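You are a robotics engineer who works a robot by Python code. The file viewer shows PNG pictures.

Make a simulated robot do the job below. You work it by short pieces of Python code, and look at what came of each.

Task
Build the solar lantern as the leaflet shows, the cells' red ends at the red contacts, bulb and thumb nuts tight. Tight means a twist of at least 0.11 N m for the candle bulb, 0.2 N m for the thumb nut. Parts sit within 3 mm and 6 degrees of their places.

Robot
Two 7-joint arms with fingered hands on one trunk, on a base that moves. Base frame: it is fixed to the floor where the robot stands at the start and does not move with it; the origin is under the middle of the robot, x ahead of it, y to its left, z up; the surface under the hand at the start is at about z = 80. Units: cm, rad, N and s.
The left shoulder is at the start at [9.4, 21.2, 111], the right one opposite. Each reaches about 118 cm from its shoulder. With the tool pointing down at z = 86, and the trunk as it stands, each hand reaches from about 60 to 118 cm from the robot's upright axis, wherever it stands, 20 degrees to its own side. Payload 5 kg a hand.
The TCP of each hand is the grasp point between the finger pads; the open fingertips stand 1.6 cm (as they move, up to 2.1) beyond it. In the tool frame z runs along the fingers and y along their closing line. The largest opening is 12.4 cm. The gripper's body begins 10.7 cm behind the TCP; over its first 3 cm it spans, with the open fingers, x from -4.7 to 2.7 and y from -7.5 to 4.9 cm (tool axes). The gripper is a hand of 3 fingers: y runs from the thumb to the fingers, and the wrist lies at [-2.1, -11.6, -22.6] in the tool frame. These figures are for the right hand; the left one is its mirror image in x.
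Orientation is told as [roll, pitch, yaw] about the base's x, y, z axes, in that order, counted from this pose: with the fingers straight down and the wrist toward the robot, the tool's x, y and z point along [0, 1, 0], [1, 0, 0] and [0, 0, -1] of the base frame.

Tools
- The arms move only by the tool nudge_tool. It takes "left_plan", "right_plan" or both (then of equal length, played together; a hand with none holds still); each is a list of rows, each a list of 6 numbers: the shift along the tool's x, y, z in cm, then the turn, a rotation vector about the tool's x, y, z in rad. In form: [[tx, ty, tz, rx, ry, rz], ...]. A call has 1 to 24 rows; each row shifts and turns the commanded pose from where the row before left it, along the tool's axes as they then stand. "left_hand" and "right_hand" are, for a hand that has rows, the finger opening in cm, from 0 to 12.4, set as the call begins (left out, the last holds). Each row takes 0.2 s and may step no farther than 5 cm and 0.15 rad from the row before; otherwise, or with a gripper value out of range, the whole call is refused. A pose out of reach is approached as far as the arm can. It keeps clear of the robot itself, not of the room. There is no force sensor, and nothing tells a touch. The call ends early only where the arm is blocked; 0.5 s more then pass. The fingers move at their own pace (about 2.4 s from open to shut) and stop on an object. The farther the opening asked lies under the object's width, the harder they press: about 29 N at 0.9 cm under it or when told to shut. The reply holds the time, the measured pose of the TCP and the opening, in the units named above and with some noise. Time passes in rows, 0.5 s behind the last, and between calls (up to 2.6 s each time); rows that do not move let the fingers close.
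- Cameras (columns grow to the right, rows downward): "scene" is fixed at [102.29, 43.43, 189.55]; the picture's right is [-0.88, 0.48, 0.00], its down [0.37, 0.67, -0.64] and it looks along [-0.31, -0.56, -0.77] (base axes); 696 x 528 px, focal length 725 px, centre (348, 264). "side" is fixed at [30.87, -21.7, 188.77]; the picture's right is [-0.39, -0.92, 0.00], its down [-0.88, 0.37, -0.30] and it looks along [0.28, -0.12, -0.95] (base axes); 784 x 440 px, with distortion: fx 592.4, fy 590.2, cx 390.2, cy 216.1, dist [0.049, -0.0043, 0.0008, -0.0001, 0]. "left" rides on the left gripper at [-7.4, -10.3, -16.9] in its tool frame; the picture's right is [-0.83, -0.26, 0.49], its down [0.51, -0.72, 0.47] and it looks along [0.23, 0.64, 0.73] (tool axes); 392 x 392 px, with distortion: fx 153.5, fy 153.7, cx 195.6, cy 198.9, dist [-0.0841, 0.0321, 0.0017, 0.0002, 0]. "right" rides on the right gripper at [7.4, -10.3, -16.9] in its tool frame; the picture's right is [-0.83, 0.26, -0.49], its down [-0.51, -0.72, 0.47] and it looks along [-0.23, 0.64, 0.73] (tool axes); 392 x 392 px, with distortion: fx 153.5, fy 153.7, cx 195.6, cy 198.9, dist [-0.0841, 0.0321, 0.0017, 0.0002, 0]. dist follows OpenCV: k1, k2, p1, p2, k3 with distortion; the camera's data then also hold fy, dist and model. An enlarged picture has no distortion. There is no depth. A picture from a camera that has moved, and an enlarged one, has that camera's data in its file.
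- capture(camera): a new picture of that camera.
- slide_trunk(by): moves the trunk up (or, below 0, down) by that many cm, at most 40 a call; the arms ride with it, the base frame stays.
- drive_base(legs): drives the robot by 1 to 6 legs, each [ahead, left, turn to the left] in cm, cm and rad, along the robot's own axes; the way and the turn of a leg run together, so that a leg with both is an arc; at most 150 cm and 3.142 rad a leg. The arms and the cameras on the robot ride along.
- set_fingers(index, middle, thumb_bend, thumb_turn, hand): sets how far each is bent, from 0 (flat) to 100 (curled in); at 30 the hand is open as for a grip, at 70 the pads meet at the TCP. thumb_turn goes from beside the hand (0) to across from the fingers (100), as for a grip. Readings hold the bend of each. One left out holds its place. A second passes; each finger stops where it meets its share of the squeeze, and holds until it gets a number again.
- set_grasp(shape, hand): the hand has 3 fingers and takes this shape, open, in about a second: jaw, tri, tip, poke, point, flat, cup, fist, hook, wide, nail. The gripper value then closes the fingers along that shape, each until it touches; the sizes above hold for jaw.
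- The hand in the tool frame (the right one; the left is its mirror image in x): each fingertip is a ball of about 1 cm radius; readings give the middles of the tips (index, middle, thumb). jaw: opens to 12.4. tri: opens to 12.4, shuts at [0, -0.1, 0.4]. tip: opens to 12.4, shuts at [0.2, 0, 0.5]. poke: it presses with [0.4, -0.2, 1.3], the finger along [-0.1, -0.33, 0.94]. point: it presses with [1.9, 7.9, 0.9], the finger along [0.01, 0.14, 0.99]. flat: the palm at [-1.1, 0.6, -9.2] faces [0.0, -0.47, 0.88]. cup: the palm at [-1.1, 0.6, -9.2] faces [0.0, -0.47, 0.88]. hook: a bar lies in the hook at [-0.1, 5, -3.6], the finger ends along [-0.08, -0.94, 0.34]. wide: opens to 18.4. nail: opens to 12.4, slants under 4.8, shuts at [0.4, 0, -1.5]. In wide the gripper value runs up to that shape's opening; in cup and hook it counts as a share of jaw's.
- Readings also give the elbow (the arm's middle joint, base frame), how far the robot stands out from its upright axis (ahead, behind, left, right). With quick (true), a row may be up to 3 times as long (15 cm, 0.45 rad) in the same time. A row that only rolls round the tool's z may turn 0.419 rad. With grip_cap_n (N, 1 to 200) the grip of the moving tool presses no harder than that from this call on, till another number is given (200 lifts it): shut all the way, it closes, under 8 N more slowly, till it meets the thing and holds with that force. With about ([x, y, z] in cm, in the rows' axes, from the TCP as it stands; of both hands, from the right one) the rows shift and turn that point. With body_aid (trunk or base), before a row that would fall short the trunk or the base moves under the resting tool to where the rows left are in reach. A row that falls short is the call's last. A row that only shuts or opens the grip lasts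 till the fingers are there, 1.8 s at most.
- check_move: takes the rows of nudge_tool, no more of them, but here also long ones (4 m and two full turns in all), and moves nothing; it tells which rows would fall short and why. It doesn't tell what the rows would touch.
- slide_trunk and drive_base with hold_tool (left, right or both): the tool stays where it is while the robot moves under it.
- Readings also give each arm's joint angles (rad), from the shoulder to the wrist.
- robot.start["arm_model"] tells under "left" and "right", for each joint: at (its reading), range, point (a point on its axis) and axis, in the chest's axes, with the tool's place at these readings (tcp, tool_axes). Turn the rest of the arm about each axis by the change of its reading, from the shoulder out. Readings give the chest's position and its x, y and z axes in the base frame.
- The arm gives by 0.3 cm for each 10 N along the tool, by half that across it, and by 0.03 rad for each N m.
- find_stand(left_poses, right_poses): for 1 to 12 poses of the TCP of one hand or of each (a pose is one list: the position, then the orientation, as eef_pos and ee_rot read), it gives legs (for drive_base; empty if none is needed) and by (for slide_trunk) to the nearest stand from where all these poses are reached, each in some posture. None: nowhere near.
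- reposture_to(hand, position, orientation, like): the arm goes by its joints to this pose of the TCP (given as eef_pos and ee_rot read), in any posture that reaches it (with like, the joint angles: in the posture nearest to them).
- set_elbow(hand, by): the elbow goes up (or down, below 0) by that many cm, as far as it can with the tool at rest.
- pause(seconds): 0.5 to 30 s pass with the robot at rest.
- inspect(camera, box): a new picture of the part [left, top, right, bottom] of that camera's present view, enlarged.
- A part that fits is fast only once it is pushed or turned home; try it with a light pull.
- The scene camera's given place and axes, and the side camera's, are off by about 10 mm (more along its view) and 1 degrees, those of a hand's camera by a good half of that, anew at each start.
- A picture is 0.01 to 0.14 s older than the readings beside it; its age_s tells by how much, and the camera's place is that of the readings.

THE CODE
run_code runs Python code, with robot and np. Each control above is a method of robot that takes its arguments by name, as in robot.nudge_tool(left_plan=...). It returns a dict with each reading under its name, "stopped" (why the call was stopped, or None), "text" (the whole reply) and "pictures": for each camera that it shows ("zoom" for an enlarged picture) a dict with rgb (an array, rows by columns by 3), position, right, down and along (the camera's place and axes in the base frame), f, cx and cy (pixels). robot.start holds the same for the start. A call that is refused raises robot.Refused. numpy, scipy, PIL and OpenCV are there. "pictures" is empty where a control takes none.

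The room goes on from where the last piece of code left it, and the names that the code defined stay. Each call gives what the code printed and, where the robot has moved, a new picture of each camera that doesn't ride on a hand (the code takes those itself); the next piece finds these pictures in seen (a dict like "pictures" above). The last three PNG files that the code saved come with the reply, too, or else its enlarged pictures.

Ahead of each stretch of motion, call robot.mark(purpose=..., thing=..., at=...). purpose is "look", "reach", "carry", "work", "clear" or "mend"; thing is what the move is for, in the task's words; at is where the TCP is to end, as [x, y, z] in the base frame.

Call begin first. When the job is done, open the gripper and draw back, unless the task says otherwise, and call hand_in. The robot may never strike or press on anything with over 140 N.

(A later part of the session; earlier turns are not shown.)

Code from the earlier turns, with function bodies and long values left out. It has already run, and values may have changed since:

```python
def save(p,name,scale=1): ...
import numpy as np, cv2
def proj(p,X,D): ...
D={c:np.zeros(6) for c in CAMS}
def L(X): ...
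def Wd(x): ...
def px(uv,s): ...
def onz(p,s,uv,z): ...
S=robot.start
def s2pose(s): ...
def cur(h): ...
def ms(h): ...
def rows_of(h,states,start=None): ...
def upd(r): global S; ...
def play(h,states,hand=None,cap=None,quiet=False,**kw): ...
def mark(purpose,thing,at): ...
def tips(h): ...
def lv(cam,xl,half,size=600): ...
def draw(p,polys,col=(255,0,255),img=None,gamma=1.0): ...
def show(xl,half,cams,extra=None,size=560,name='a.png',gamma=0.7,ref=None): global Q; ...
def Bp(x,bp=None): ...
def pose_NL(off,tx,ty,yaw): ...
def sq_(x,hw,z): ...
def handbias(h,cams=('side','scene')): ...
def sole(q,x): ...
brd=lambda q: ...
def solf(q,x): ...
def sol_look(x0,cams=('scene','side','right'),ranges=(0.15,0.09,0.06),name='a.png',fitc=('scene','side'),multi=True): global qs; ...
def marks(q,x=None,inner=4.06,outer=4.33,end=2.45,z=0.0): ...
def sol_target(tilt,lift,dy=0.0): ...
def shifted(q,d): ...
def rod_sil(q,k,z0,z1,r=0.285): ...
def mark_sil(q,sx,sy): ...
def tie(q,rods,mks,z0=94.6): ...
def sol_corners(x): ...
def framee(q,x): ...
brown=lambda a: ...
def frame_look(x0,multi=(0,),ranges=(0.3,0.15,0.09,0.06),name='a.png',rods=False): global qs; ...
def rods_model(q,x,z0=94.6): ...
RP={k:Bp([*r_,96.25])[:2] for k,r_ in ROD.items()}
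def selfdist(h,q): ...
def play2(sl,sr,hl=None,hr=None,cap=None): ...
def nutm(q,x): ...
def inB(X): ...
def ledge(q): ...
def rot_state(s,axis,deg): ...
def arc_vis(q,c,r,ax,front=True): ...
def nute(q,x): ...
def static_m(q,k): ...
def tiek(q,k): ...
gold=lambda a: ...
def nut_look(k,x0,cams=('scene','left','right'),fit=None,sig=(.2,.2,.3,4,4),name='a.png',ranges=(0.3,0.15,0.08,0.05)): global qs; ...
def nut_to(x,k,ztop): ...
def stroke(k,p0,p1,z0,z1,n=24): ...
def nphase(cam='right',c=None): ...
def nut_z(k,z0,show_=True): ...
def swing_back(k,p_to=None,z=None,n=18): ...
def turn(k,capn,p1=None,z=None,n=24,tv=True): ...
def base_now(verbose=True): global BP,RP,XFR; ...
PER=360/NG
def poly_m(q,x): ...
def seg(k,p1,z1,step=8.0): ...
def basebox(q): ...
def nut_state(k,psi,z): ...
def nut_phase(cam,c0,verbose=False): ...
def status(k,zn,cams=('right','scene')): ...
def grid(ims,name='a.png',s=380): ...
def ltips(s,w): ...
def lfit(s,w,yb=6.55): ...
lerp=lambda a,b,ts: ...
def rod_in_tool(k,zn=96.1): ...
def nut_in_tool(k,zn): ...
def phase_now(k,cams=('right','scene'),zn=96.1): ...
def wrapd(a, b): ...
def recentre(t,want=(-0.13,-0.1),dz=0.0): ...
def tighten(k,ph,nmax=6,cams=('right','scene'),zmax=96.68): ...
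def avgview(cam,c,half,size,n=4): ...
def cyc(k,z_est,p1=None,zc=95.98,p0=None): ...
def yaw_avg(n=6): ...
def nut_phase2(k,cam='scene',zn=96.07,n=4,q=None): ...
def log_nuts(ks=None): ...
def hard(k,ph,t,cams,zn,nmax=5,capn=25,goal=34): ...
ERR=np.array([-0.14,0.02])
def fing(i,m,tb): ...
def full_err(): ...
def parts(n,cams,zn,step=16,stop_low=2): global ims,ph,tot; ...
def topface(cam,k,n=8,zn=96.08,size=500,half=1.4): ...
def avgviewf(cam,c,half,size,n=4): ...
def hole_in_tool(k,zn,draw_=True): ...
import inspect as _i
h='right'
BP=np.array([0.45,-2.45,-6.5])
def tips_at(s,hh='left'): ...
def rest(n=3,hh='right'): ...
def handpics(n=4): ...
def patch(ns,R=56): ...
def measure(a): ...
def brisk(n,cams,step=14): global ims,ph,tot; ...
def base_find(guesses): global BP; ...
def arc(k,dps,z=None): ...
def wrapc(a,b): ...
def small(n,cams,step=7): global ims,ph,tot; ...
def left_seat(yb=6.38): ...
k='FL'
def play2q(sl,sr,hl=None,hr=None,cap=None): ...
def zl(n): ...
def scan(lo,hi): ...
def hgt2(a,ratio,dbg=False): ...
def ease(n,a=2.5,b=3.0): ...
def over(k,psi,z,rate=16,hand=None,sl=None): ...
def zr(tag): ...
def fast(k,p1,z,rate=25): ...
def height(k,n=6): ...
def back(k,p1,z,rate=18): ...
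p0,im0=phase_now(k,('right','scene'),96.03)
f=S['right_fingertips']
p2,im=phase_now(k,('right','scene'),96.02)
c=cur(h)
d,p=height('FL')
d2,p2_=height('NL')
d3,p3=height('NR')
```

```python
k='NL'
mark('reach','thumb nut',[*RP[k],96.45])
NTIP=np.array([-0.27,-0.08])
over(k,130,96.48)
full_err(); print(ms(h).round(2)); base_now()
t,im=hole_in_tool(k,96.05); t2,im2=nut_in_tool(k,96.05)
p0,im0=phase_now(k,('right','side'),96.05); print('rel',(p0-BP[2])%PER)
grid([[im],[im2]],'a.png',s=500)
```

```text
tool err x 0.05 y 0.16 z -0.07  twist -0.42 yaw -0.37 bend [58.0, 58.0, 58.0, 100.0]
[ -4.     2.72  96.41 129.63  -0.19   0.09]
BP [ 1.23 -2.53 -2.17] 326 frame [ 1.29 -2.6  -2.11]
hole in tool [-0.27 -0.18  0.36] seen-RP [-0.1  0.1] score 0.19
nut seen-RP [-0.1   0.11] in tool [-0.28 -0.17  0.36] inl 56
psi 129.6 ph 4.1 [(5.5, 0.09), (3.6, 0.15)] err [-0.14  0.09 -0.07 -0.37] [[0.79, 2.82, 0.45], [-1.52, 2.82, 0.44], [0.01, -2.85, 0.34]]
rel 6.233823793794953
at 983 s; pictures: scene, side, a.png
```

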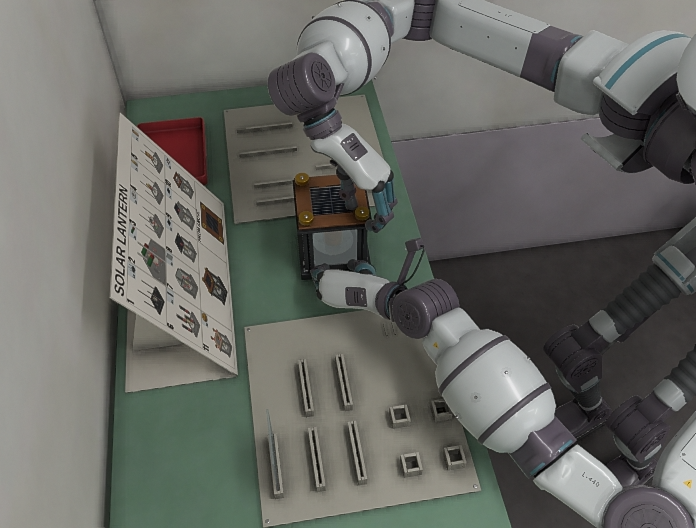

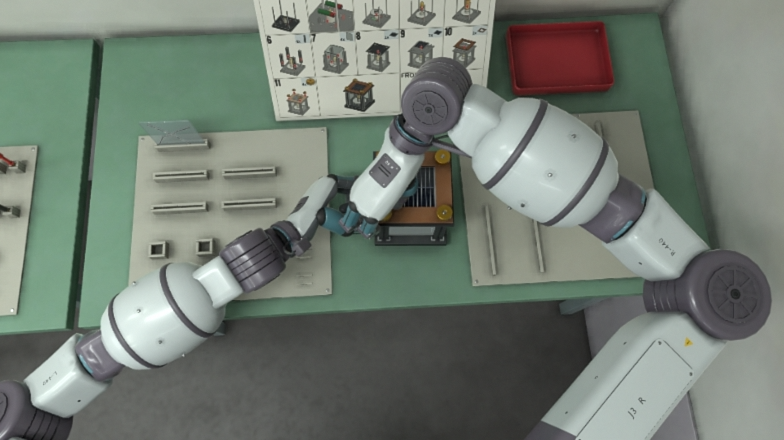

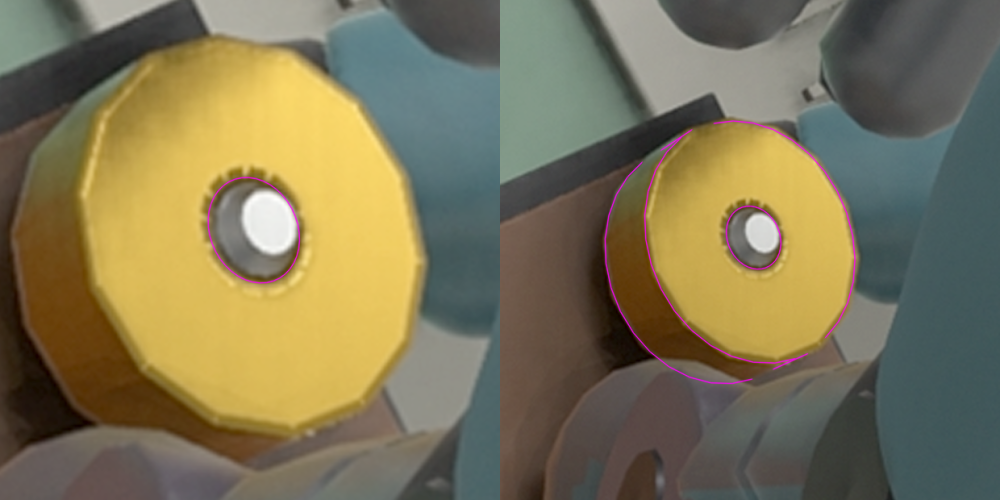

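```python
dF,pF=height('FL'); dR,pR=height('FR')
mark('work','thumb nut',[*RP[k],96.45])
upd(robot.set_fingers(index=70,middle=70.5,thumb_bend=66.5,hand='right')); zr('closed'); print(S['right_bend'])
p1,im1=phase_now(k,('right','side'),96.05)
f=S['right_fingertips']
if abs(f[2][0])<0.45 and ms(h)[2]<96.8:
    fast(k,0,96.45)
qs_,m_=base_find([BP.tolist(),(BP+[0,-0.2,-2.5]).tolist(),(BP+[0.3,-0.3,0]).tolist()])
p2,im=phase_now(k,('right','scene'),96.04); t,imh=hole_in_tool(k,96.04); print('rel',(p2-BP[2])%PER)
d,p=height('NL')
grid([[x] for x in im]+[[np.clip(pF*1.4,0,255).astype(np.uint8)]],'a.png',s=500)
```

```text
FL match 0.85 rim 10.81 height 9.04
FR match 0.92 rim 10.35 height 8.74
closed t 983.80 z 96.490 err [-0.197  0.153  0.01  -0.406] [[0.85, 0.96, 0.5], [-1.56, 0.78, 0.47], [0.15, -2.05, 0.32]]
[69.0, 70.0, 64.0, 100.0]
psi 129.6 ph 3.7 [(3.0, 0.09), (4.3, 0.1)] err [-0.2   0.15  0.01 -0.41] [[0.85, 0.96, 0.5], [-1.56, 0.78, 0.47], [0.15, -2.05, 0.32]]
dt 2.0 [[0.85, 0.96, 0.5], [-1.6, 0.95, 0.62], [-0.29, -2.28, 0.5]]
   tool err x 0.09 y -0.22 z 0.04  twist -0.56 yaw -0.37 bend [70.0, 69.0, 69.0, 100.0]
BP [ 1.05 -2.44 -3.04] 253 frame [ 1.1  -2.5  -3.14]
psi -0.4 ph 14.5 [(14.0, 0.08), (15.3, 0.06)] err [-0.22  0.09  0.04 -0.37] [[0.85, 0.96, 0.5], [-1.6, 0.95, 0.62], [-0.29, -2.28, 0.5]]
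hole in tool [-0.29 -0.17  0.45] seen-RP [-0.02 -0.14] score 0.17
rel 17.49342117983463
NL match 0.84 rim 10.51 height 8.98
at 986 s; pictures: scene, side, a.png
```

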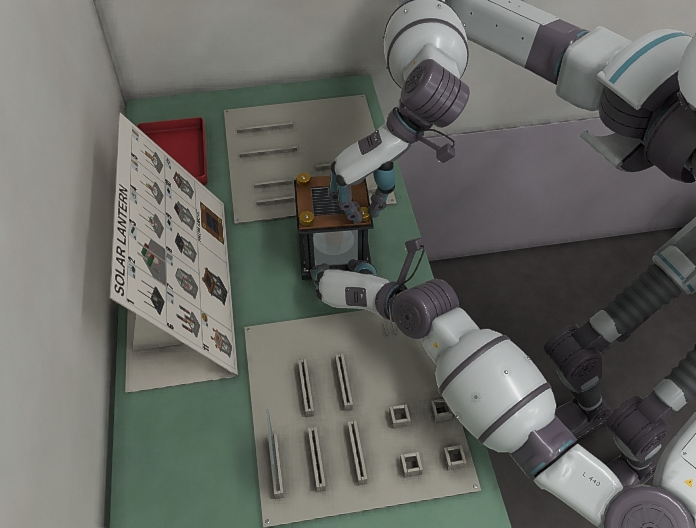

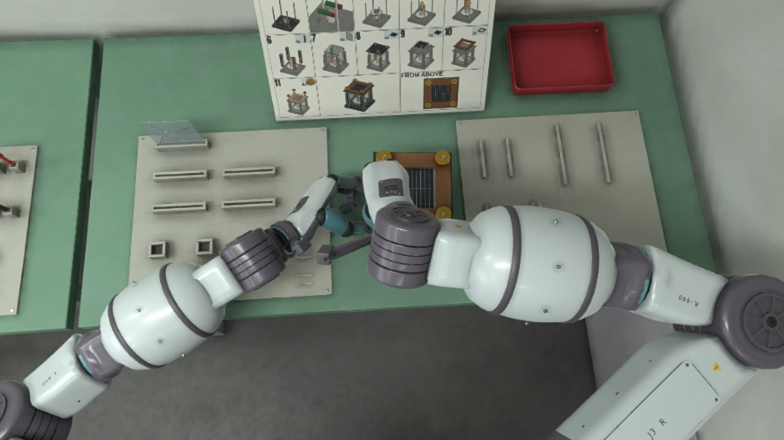

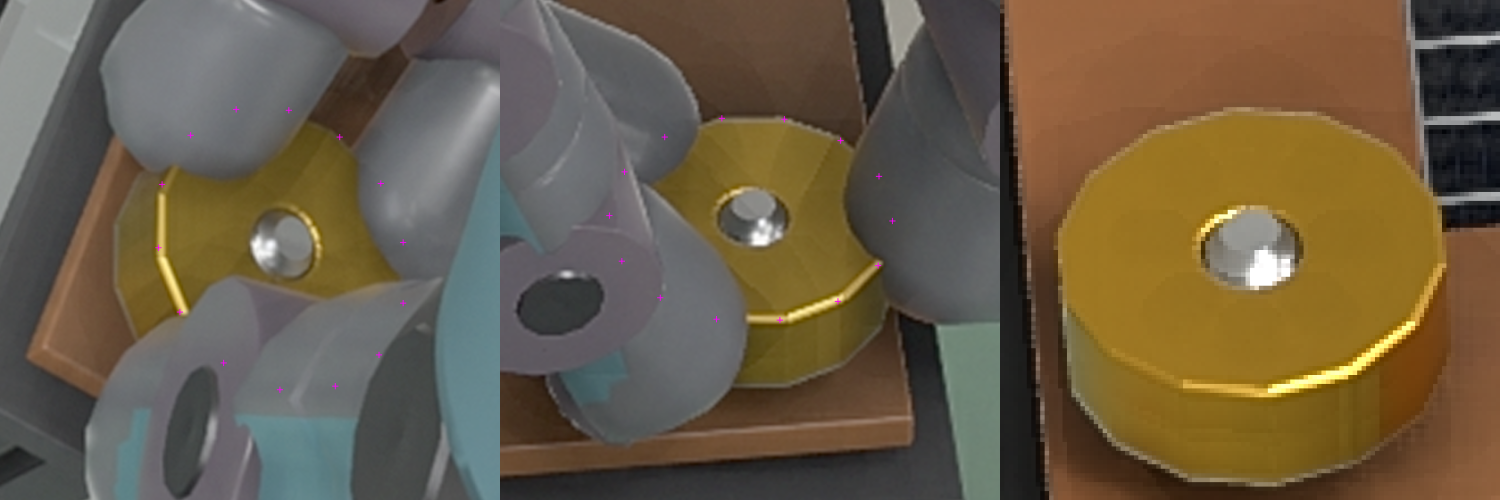

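```python
back(k,130,96.47)
full_err(); base_now()
t,im=hole_in_tool(k,96.04); t2,im2=nut_in_tool(k,96.04); tm=(t+t2)/2
p0,im0=phase_now(k,('right','side'),96.04); print('rel',(p0-BP[2])%PER)
if abs(tm[0]+0.25)<0.15 and abs(tm[1]+0.1)<0.17:
    upd(robot.set_fingers(index=70.5,middle=71,thumb_bend=67,hand='right')); zr('closed'); print(S['right_bend'])
    p1,im1=phase_now(k,('right','side'),96.04)
    f=S['right_fingertips']
    if abs(f[2][0])<0.45 and ms(h)[2]<96.8:
        fast(k,0,96.45)
    qs_,m_=base_find([BP.tolist(),(BP+[0,-0.2,-2.5]).tolist(),(BP+[0.3,-0.3,0]).tolist()])
    p2,im=phase_now(k,('right','scene'),96.04); t,imh=hole_in_tool(k,96.04); print('rel',(p2-BP[2])%PER)
    d,p=height('NL')
    grid([im0,im],'a.png',s=480)
```

```text
tool err x 0.03 y 0.13 z -0.04  twist -0.55 yaw -0.60 bend [58.0, 58.0, 58.0, 100.0]
BP [ 1.05 -2.45 -3.07] 306 frame [ 1.08 -2.5  -3.02]
hole in tool [-0.32 -0.06  0.39] seen-RP [-0.1   0.22] score 0.20
nut seen-RP [-0.11  0.21] in tool [-0.31 -0.06  0.39] inl 54
psi 129.4 ph 18.0 [(17.5, 0.1), (18.6, 0.08)] err [-0.1   0.08 -0.04 -0.6 ] [[0.9, 2.69, 0.55], [-1.63, 2.71, 0.42], [0.0, -2.93, 0.39]]
rel 21.06235450937063
closed t 990.00 z 96.489 err [-0.236  0.262  0.015 -0.708] [[0.75, 1.21, 0.59], [-1.58, 0.92, 0.39], [0.19, -2.1, 0.52]]
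[66.0, 70.0, 68.0, 100.0]
psi 129.4 ph 1.9 [(20.7, 0.03), (2.1, 0.11)] err [-0.29  0.2   0.04 -0.65] [[0.75, 1.21, 0.59], [-1.58, 0.92, 0.39], [0.19, -2.1, 0.52]]
dt 3.6 [[0.74, 0.34, 0.38], [-0.76, 1.62, 0.76], [0.54, -1.51, 0.29]]
   tool err x 0.57 y -0.17 z 0.31  twist -0.69 yaw -0.43 bend [71.0, 63.0, 68.0, 100.0]
BP [ 0.95 -2.44 -3.54] 238 frame [ 0.98 -2.49 -3.59]
psi -0.4 ph 22.0 [(9.2, 0.08), (22.0, 0.23)] err [-0.17  0.57  0.31 -0.43] [[0.74, 0.34, 0.38], [-0.76, 1.62, 0.76], [0.54, -1.51, 0.29]]
hole in tool [-0.88  0.32  0.71] seen-RP [ 0.46 -0.14] score 0.07
rel 25.499166532830692
NL match 0.26 rim 11.13 height 8.15
at 994 s; pictures: scene, side, a.png
```

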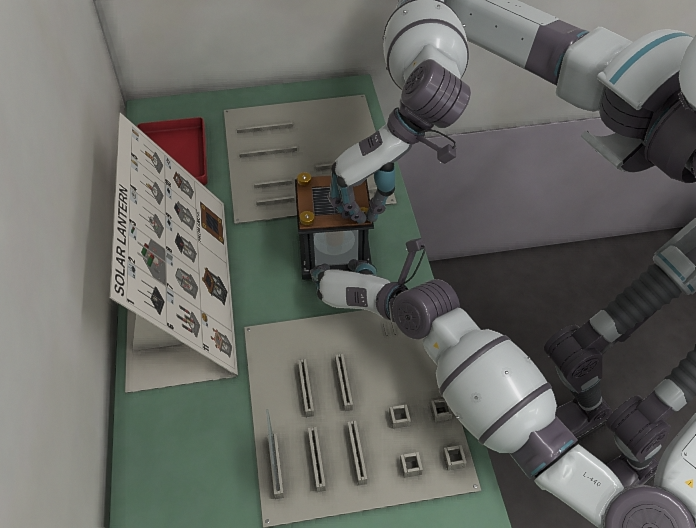

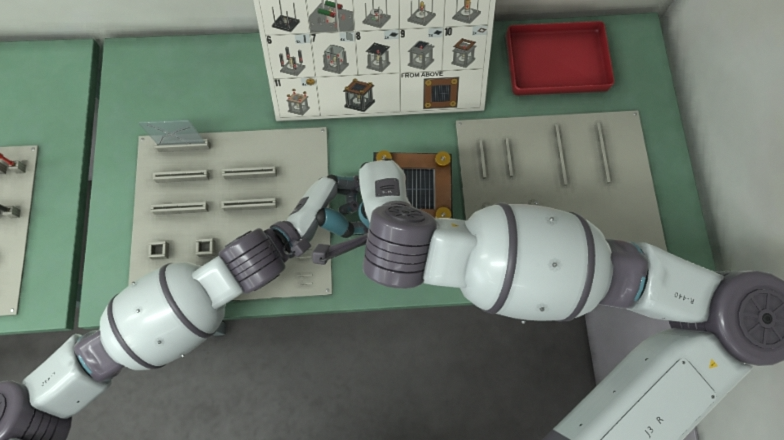

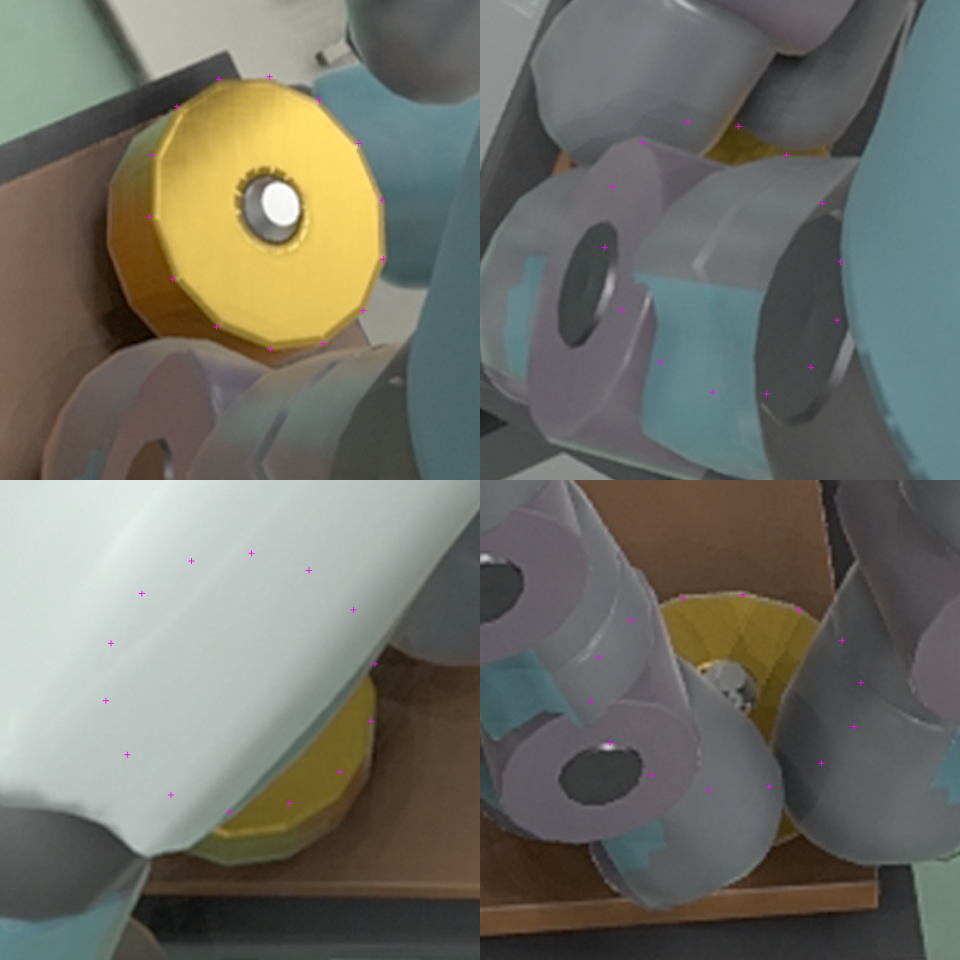

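```python
mark('clear','thumb nut',[*RP[k],98.2])
c=cur(h)
play(h,[c+[0,0.3,0.25,0,0,0],c+[0,0.35,0.5,1,0,0],c+[0,0.3,1.1,4,0,0],c+[0,0.0,1.7,8,0,0]],hand=3.6,quiet=True)
full_err(); print(S['right_fingertips'])
qs_,m_=base_find([BP.tolist(),(BP+[0,0,1]).tolist()])
log_nuts()
hs={kk:height(kk) for kk in ['NL','FL','NR','FR']}
print([inB(p).round(2) for p in tips('left')], (ms('left')-cur('left')).round(2))
save(np.concatenate([cv2.resize(np.clip(x[1]*1.4,0,255).astype(np.uint8),(392,392),interpolation=cv2.INTER_CUBIC) for x in hs.values()],1),'a.png')
```

```text
tool err x 0.01 y -0.18 z -0.15  twist -0.59 yaw -0.66 bend [59.0, 58.0, 59.0, 100.0]
[[0.97, 2.63, 0.46], [-1.47, 2.83, 0.43], [0.04, -2.9, 0.41]]
BP [ 0.94 -2.44 -3.48] 229 frame [ 0.96 -2.49 -3.55]
BP [ 0.94 -2.44 -3.48] 234 frame [ 0.96 -2.49 -3.53]
NR abs [np.float64(5.1), np.float64(5.9)] rel 8.6 res 0.0275
FL abs [np.float64(11.2), np.float64(11.2)] rel 14.7 res 0.0047
NL abs [np.float64(23.4), np.float64(23.6)] rel 1.2 res 0.0053
FR abs [np.float64(13.4), np.float64(13.3)] rel 16.9 res 0.0024
NL match 0.88 rim 10.74 height 8.82
FL match 0.89 rim 10.76 height 9.01
NR match 0.13 rim 9.21 height 8.50
FR match 0.94 rim 10.36 height 8.79
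[array([ 2.12,  6.63, 83.23]), array([-1.08, 12.32, 85.64]), array([-3.14,  6.5 , 83.37])] [-0.    0.21  0.97 -0.4  -0.69 -0.21]
at 996 s; pictures: scene, side, a.png
```

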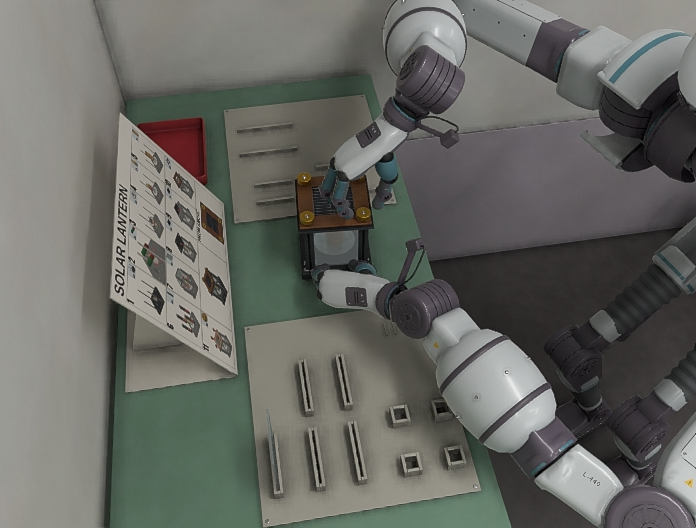

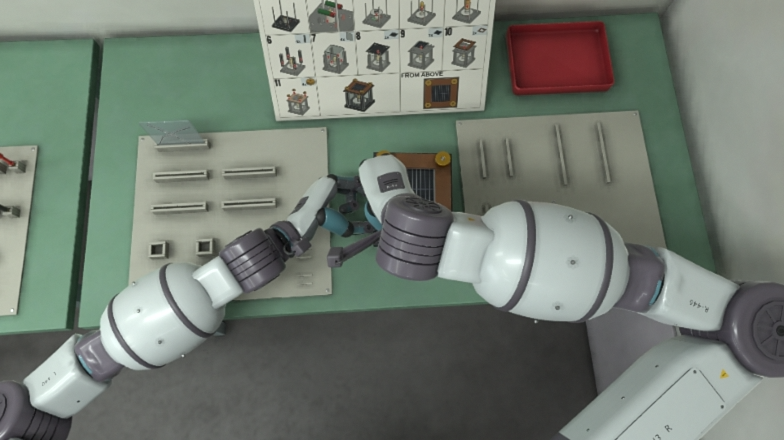

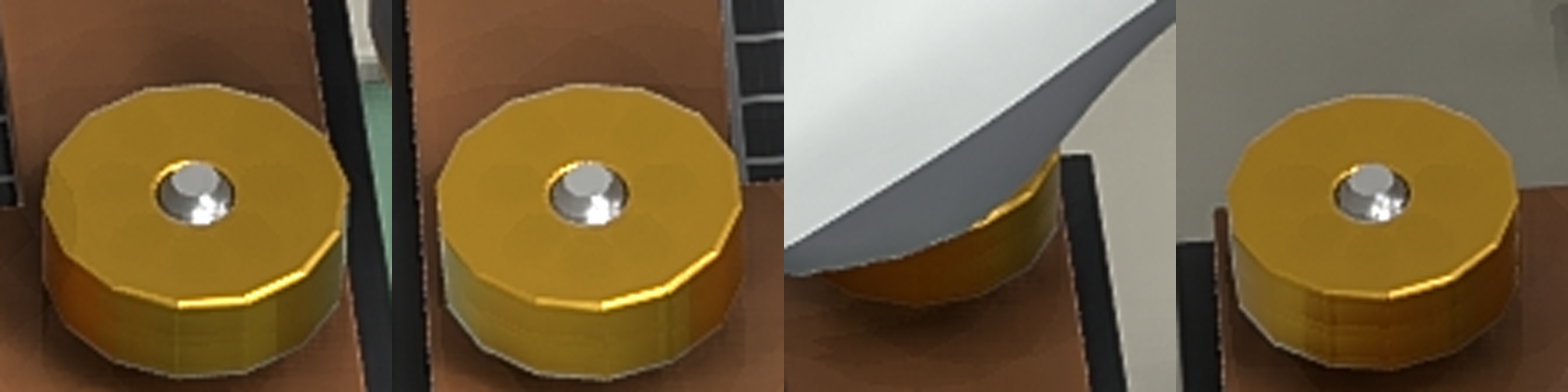

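```python
NTIP=np.array([-0.18,-0.08])
def final_pass(k,p0,p1,cams0,nums=(70,70.5,66.5),zn=96.05):
    base_now(verbose=False)
    t,im=hole_in_tool(k,zn); t2,im2=nut_in_tool(k,zn); tm=(t+t2)/2
    pa,im0=phase_now(k,cams0,zn); print('rel before %.1f'%((pa-BP[2])%PER))
    if abs(t[0]-t2[0])>0.12: print('fits disagree'); return False
    if abs(tm[0]+0.18)>0.09 or abs(tm[1]+0.1)>0.12:
        play(h,[recentre(tm,(-0.18,-0.1))],quiet=True)
    mark('work','thumb nut',[*RP[k],96.45])
    upd(robot.set_fingers(index=nums[0],middle=nums[1],thumb_bend=nums[2],hand='right')); zr('closed')
    f=S['right_fingertips']
    if not (abs(f[2][0])<0.45 and ms(h)[2]<96.8): return False
    fast(k,p1,96.45)
    base_find([BP.tolist(),(BP+[0,-0.2,-2.5]).tolist(),(BP+[0.3,-0.3,0]).tolist()])
    p2,im=phase_now(k,('right','scene'),zn); t,imh=hole_in_tool(k,zn); print('rel gripped %.1f'%((p2-BP[2])%PER))
    grid([im0,im],'a.png',s=440); return True
def letgo():
    mark('clear','thumb nut',[*RP[k],98.2]); c=cur(h); e=(ms(h)-c)[:2]-ERR; e=np.array([*e,0,0,0,0])*0.6
    play(h,[c+e+[0,0,0.1,0,0,0],c+e+[0,0,0.4,1,0,0],c+e+[0,0,1.0,4,0,0],c+[0,0,1.7,8,0,0]],hand=3.6,quiet=True)
mark('reach','thumb nut',[*RP[k],96.45])
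over(k,75,96.47)
final_pass(k,75,0,('right','side'))
```

```text
hole in tool [-0.25 -0.11  0.29] seen-RP [-0.02  0.14] score 0.20
nut seen-RP [-0.01  0.15] in tool [-0.25 -0.1   0.29] inl 52
psi 74.7 ph 22.9 [(23.1, 0.14), (22.6, 0.14)] err [-0.08  0.1  -0.13 -0.31] [[0.97, 2.63, 0.46], [-1.47, 2.83, 0.43], [0.04, -2.9, 0.41]]
rel before 0.7
closed t 999.10 z 96.502 err [-0.202  0.12   0.032 -0.241] [[0.93, 1.38, 0.59], [-1.59, 1.69, 0.78], [0.05, -2.56, 0.45]]
dt 2.0 [[0.8, 1.02, 0.48], [-1.49, 1.08, 0.46], [0.11, -1.75, 0.29]]
   tool err x 0.18 y 0.01 z -0.15  twist -0.51 yaw -0.61 bend [70.0, 70.0, 67.0, 100.0]
BP [ 1.32 -2.72 -3.22] 131 frame [ 1.22 -2.72 -3.6 ]
psi -0.6 ph nan [(0.0, nan), (0.0, nan)] err [ 0.01  0.18 -0.15 -0.61] [[0.8, 1.02, 0.48], [-1.49, 1.08, 0.46], [0.11, -1.75, 0.29]]
hole in tool [-0.14 -0.61  0.25] seen-RP [-0.7   0.46] score 0.03
rel gripped nan
at 1001 s; pictures: scene, side, a.png
```

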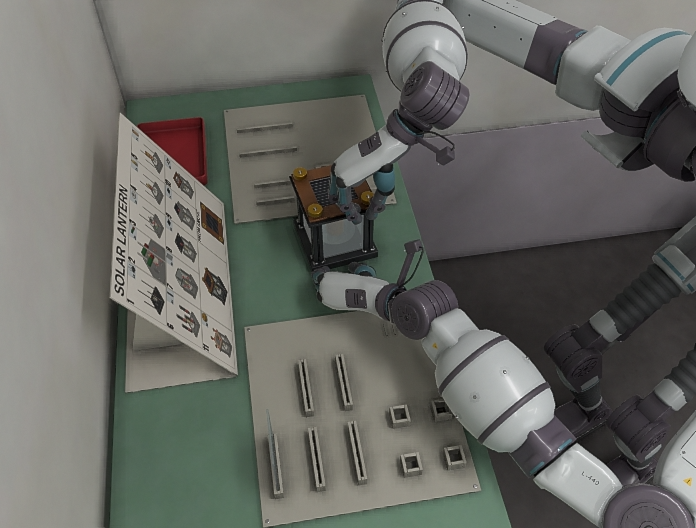

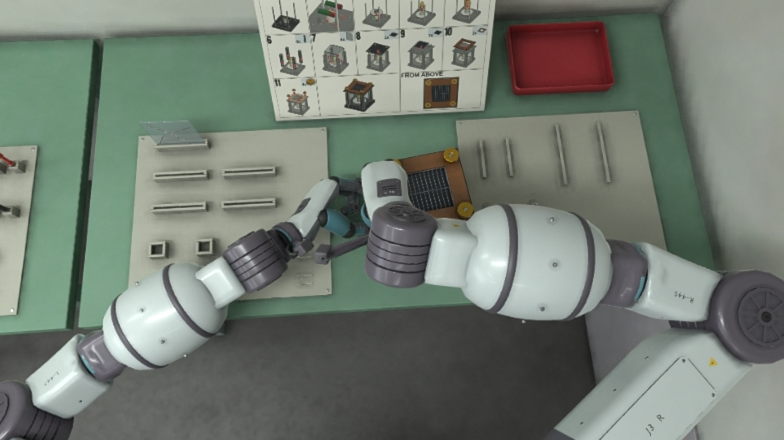

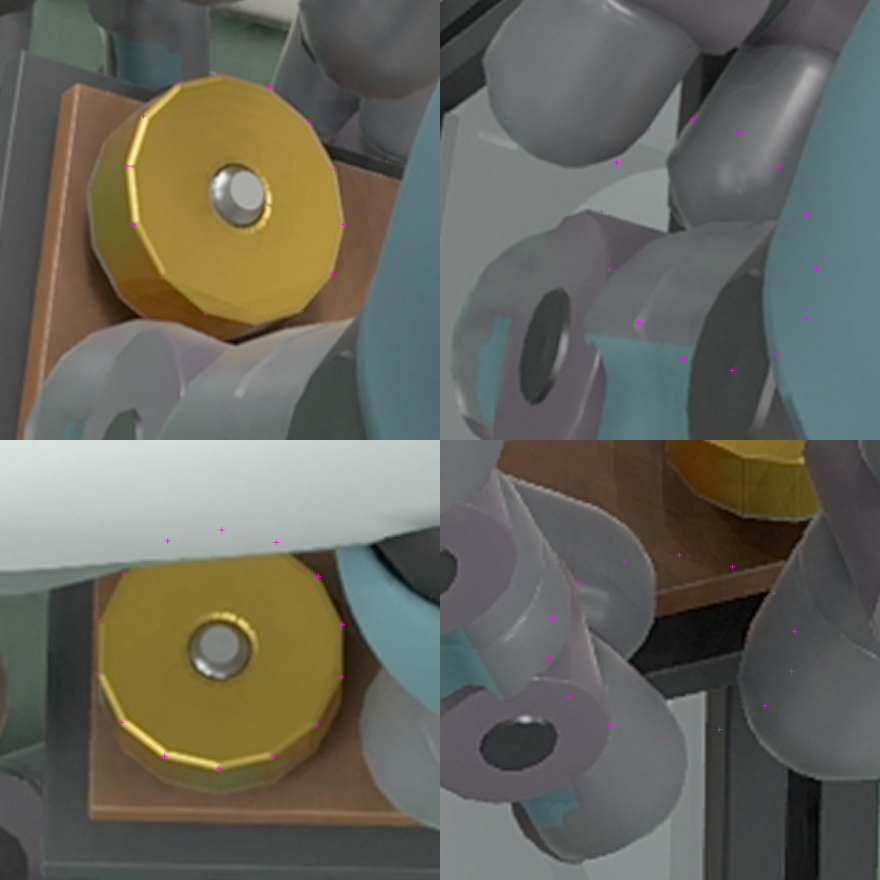

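```python
print(ms('left').round(2),(ms('left')-cur('left')).round(2),[p.round(2) for p in tips('left')])
print(ms('right').round(2),[p.round(2) for p in tips('right')])
show([0.5,-4,90],14,cams=('scene','side','left'),size=600,name='a.png')
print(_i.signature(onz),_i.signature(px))
```

```text
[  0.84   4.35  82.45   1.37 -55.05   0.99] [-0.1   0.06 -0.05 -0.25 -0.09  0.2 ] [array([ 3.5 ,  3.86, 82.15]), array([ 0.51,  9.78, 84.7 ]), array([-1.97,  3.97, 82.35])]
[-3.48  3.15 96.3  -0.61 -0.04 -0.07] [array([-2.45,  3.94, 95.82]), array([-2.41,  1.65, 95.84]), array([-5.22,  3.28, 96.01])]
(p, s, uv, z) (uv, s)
at 1001 s; pictures: a.png
```

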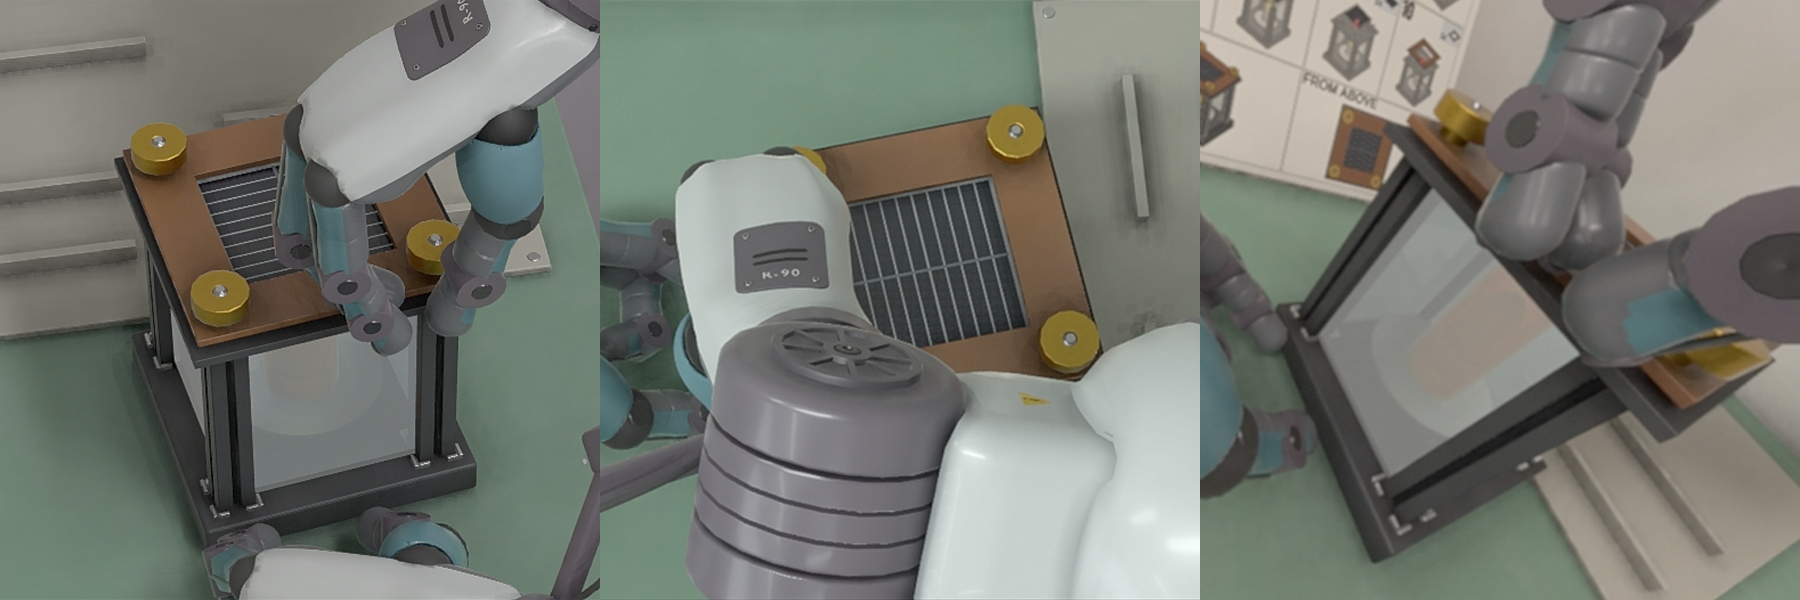

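```python
qa=lv('scene',[0.5,-4,90],14,600); qb=lv('side',[0.5,-4,90],14,600)
def hit(q,uv,z):
    from scipy.optimize import least_squares as ls
    return ls(lambda x:proj(q,Wd(np.array([[x[0],x[1],z]])),D)[0]-uv,[0,0]).x
pts={'FR':hit(qa,[158,142],96.25),'FL':hit(qa,[220,290],96.25),'NL':hit(qa,[436,238],96.25),'FRs':hit(qb,[416,131],96.25),'NR':hit(qb,[470,339],96.25)}
print({a:b.round(2) for a,b in pts.items()})
cen=(pts['FL']+pts['NR'])/2; yaw=np.degrees(np.arctan2(*(pts['FL']-pts['NL'])[::-1])); print(cen,yaw)
qs_,m_=base_find([[*cen,yaw]])
bb=lambda q:[Bp(np.array([[-6.75,-6.75,z],[6.75,-6.75,z],[6.75,6.75,z],[-6.75,6.75,z],[-6.75,-6.75,z]])) for z in (80.2,82.0)]
qs2=[lv('scene',[BP[0],BP[1],86],13,800),lv('left',[BP[0],BP[1],86],13,800)]
save(np.concatenate([draw(q,m_(q,BP)+bb(q),gamma=0.7) for q in qs2],1),'a.png')
print([inB(p).round(2) for p in tips('left')],[inB(p).round(2) for p in tips('right')])
```

```text
{'FR': array([ 6.27, -8.99]), 'FL': array([4.6 , 0.79]), 'NL': array([-5.3 , -0.91]), 'FRs': array([ 6.16, -9.18]), 'NR': array([ -3.7, -10.8])}
[ 0.449 -5.004] 9.71042435772931
BP [ 0.49 -5.09  9.5 ] 233 frame [ 0.54 -5.1   9.42]
[array([ 4.44,  8.33, 82.15]), array([ 2.47, 14.65, 84.7 ]), array([-0.93,  9.33, 82.35])] [array([-1.41,  9.38, 95.82]), array([-1.75,  7.12, 95.84]), array([-4.26,  9.19, 96.01])]
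at 1001 s; pictures: a.png
```

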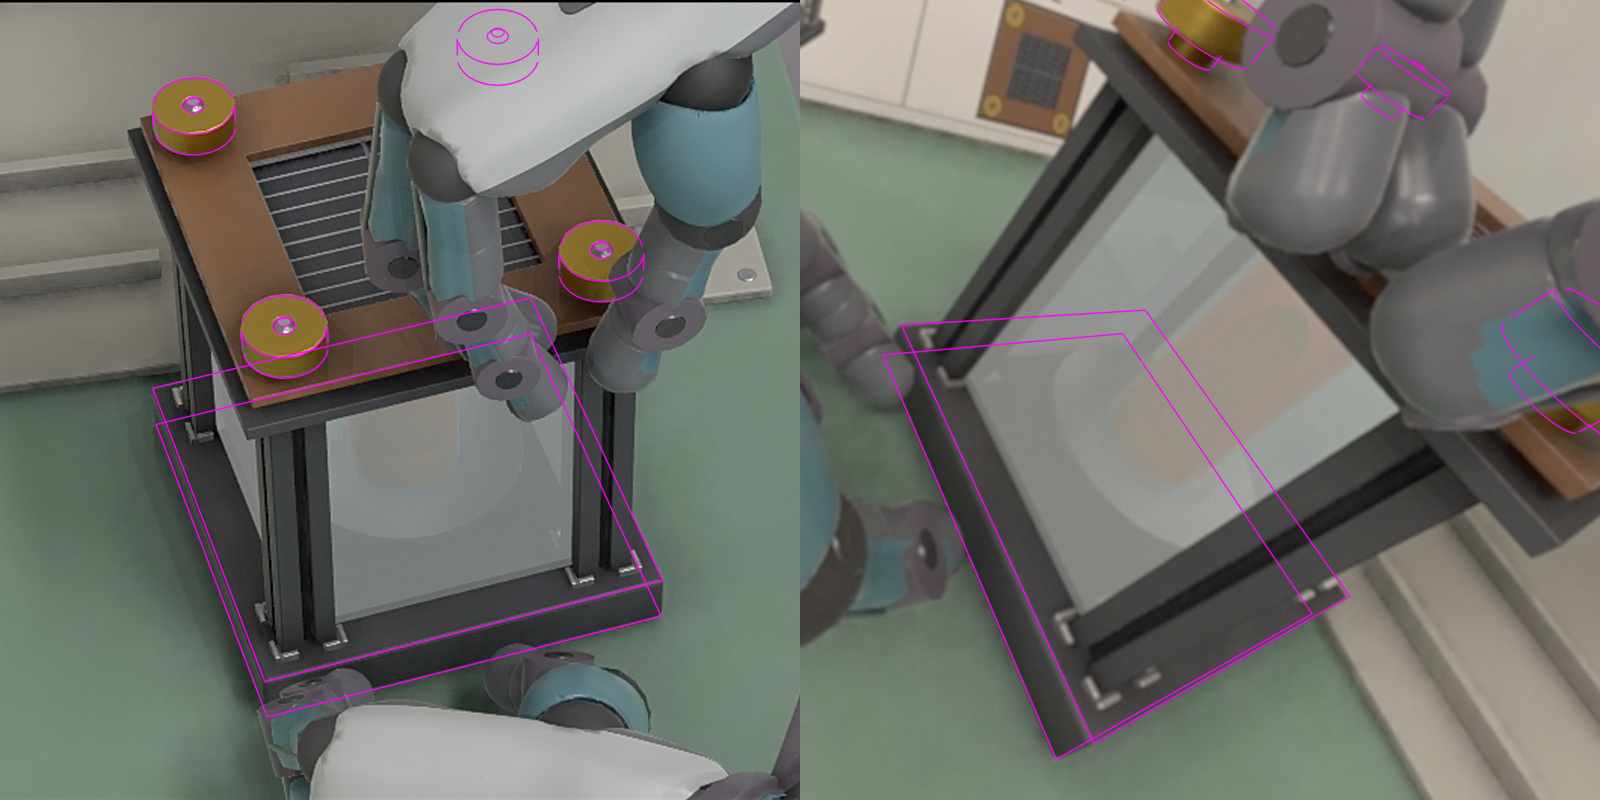

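```python
log_nuts(['FL','FR','NL']); T_LOG=S['time_s']
TJ=[[0.85,4.95,0.5],[-1.55,4.95,0.5],[0,-4.95,0.35]]
def tj(s):
    p,R=s2pose(s); return [L(p+R@np.array(t)) for t in TJ]
def push_state(bp,gap,z=84.8,tilt=30):
    s=rot_state(np.array([0,0,z,0,tilt,0.]),[0,0,1],bp[2]-4.3)
    T=tj(s); mid=(T[0]+T[2])/2; tg=Bp([0,-6.9-gap,0],np.array(bp,float)); s[:2]+=tg[:2]-mid[:2]; return s
s=push_state(BP,0); print(s.round(2),[inB(p).round(2) for p in tj(s)])
show([0.5,-15,82],10,cams=('scene','side'),size=600,name='a.png')
```

```text
BP [ 0.49 -5.08  9.5 ] 239 frame [ 0.54 -5.1   9.41]
FL abs [np.float64(24.3), np.float64(24.4)] rel 14.8 res 0.0052
FR abs [np.float64(0.1), np.float64(0.0)] rel 16.3 res 0.0031
NL abs [np.float64(9.4), np.float64(10.3)] rel 25.6 res 0.0095
[  1.68 -12.47  84.8    5.2   29.88   2.72] [array([ 4.97, -6.87, 84.79]), array([ 4.81, -8.94, 83.59]), array([-4.97, -6.93, 84.5 ])]
at 1001 s; pictures: a.png
```

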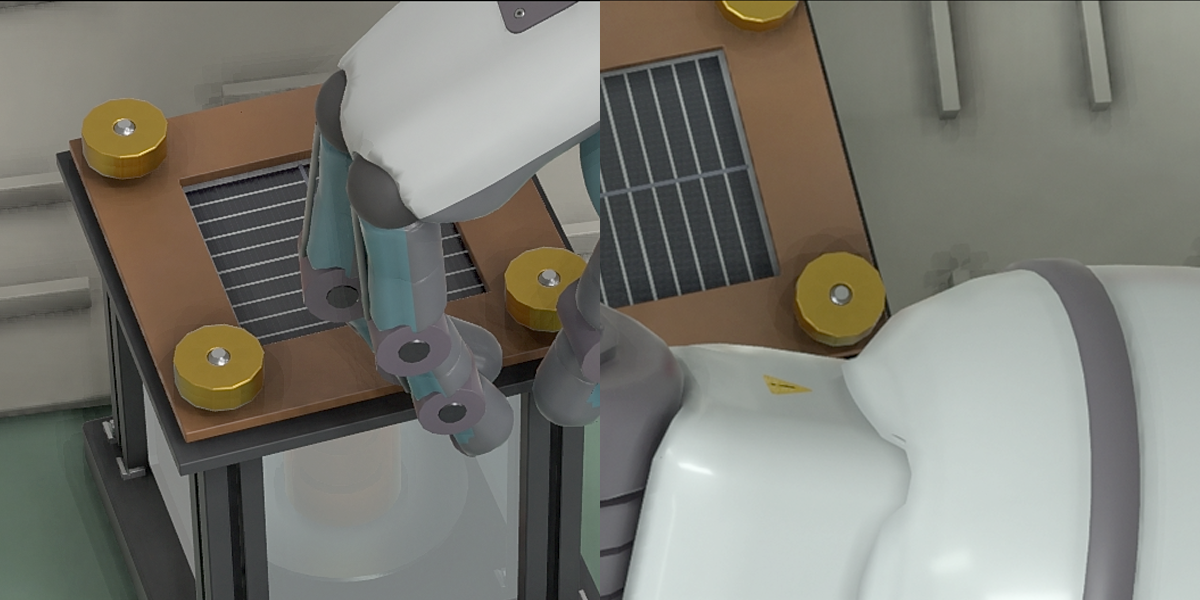

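```python
from scipy.ndimage import gaussian_filter1d
def path(wps,v=2.2,w=9.0,sm=1.0):
    """rounded path through the states, eased at both ends; v cm and w degrees a row"""
    W_=np.array(wps,float); d=np.maximum(np.linalg.norm(np.diff(W_[:,:3],axis=0),axis=1)/v,np.linalg.norm(np.diff(W_[:,3:],axis=0),axis=1)/w); c=np.r_[0,np.cumsum(d)]
    u=np.linspace(0,c[-1],400); P_=np.stack([np.interp(u,c,W_[:,i]) for i in range(6)],1)
    sg=sm/c[-1]*400; pad=int(4*sg)+1; Pp=np.concatenate([2*P_[0]-P_[pad:0:-1],P_,2*P_[-1]-P_[-2:-pad-2:-1]]); P_=gaussian_filter1d(Pp,sg,axis=0)[pad:-pad]
    tt=ease(int(np.ceil(c[-1]))+2); return [np.array([np.interp(x*c[-1],u,P_[:,i]) for i in range(6)]) for x in tt]
r0=cur(h); B0=BP.copy()
sr=path([r0,r0+[0,0.2,3.8,0,0,0],push_state(B0,2.8,100.5),push_state(B0,2.4,92),push_state(B0,1.0,84.8)],v=2.4,w=9,sm=0.6)
l0=cur('left'); l1=np.array([0.6,7.0,84.6,*l0[3:]]); sl=[l0+(l1-l0)*x for x in ease(6)]
print(len(sr))
for s in sr:
    T=[inB(p) for p in tj(s)]; print(s.round(1),[x.round(1).tolist() for x in T])
print(robot.check_move(right_plan=rows_of('right',sr))['text'][:300])
```

```text
19
[-3.5  3.  97.3  0.   0.   0. ] [[2.4, 8.7, 96.8], [2.0, 6.3, 96.8], [-7.5, 9.5, 97.0]]
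[-3.4  2.9 99.   0.1  0.3  0. ] [[2.5, 8.6, 98.5], [2.1, 6.2, 98.5], [-7.4, 9.4, 98.6]]
[ -3.1   1.9 100.1   0.4   2.1   0.2] [[2.6, 7.5, 99.6], [2.3, 5.2, 99.5], [-7.3, 8.3, 99.8]]
[ -2.5  -0.1 100.3   0.9   5.3   0.5] [[2.9, 5.5, 99.8], [2.6, 3.2, 99.6], [-7.0, 6.2, 100.0]]
[ -1.8  -2.3 100.3   1.5   8.8   0.8] [[3.2, 3.4, 99.9], [2.9, 1.0, 99.5], [-6.7, 3.9, 100.0]]
[ -1.2  -4.4 100.4   2.1  12.3   1.1] [[3.5, 1.2, 100.0], [3.2, -1.1, 99.5], [-6.4, 1.6, 100.1]]
[ -0.5  -6.6 100.4   2.8  15.9   1.4] [[3.8, -1.0, 100.1], [3.5, -3.2, 99.4], [-6.1, -0.7, 100.1]]
[  0.2  -8.8 100.4   3.4  19.4   1.8] [[4.1, -3.1, 100.2], [3.8, -5.4, 99.4], [-5.8, -2.9, 100.1]]
[  0.8 -10.9 100.4   4.   22.9   2.1] [[4.4, -5.3, 100.3], [4.2, -7.5, 99.3], [-5.6, -5.2, 100.2]]
[  1.5 -13.  100.4   4.6  26.3   2.4] [[4.7, -7.5, 100.3], [4.5, -9.6, 99.3], [-5.3, -7.4, 100.1]]
[  2.  -14.7  99.9   5.   29.    2.6] [[4.9, -9.1, 99.9], [4.7, -11.2, 98.7], [-5.0, -9.1, 99.6]]
[  2.1 -15.1  98.2   5.2  29.8   2.7] [[5.0, -9.5, 98.2], [4.8, -11.6, 97.0], [-5.0, -9.6, 97.9]]
[  2.1 -15.   96.    5.2  29.9   2.7] [[5.0, -9.5, 96.0], [4.8, -11.5, 94.8], [-5.0, -9.5, 95.7]]
[  2.1 -14.9  93.7   5.2  29.9   2.7] [[5.0, -9.3, 93.7], [4.8, -11.4, 92.5], [-5.0, -9.4, 93.4]]
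[  2.1 -14.7  91.5   5.2  29.9   2.7] [[5.0, -9.1, 91.5], [4.8, -11.2, 90.3], [-5.0, -9.2, 91.2]]
[  2.  -14.3  89.2   5.2  29.9   2.7] [[5.0, -8.7, 89.2], [4.8, -10.8, 88.0], [-5.0, -8.8, 88.9]]
[  1.9 -13.9  87.    5.2  29.9   2.7] [[5.0, -8.3, 87.0], [4.8, -10.4, 85.8], [-5.0, -8.4, 86.7]]
[  1.9 -13.6  85.5   5.2  29.9   2.7] [[5.0, -8.0, 85.5], [4.8, -10.1, 84.3], [-5.0, -8.1, 85.2]]
[  1.8 -13.5  84.8   5.2  29.9   2.7] [[5.0, -7.9, 84.8], [4.8, -9.9, 83.6], [-5.0, -7.9, 84.5]]
every row is in reach
right fingertips at the last pose, as now bent (base frame): [[58.4, -49.2, 84.6], [57.8, -51.2, 83.5], [55.6, -49.1, 84.3]]
at 1001 s; pictures: scene, side
```

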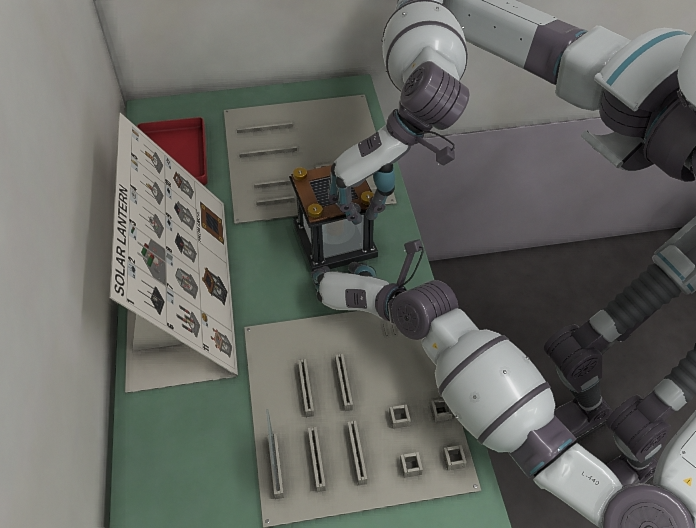

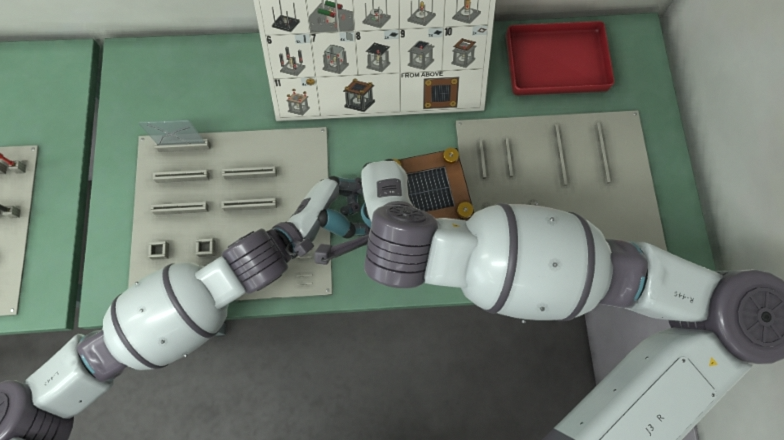

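```python
mark('mend','solar lantern',sr[-1][:3])
play2q(sl,sr,hr=8.0,cap=40)
base_now()
print([inB(p).round(2) for p in tips('right')],[p.round(2) for p in tips('left')])
show(Bp([0,-7,86]),9,cams=('scene','side','right'),size=520,name='a.png')
```

```text
left t 1005.9 at [  0.44   7.01  84.5    1.47 -55.01   1.04] err [-0.16  0.01 -0.1  -0.15 -0.05  0.25] w 3.37 bend [58.0, 93.0, 59.0, 100.0] stop None
right t 1005.9 at [  1.64 -13.41  84.71   4.79  29.88   2.48] err [-0.2   0.04 -0.09 -0.4  -0.   -0.24] w 7.81 bend [44.0, 45.0, 45.0, 99.0] stop None
BP [ 0.49 -5.07  9.39] 412 frame [ 0.53 -5.08  9.36]
[array([ 4.71, -7.92, 84.63]), array([ 4.59, -9.98, 83.53]), array([-5.25, -7.92, 84.48])] [array([ 3.1 ,  6.52, 84.2 ]), array([ 0.11, 12.43, 86.76]), array([-2.37,  6.62, 84.41])]
at 1006 s; pictures: scene, side, a.png
```

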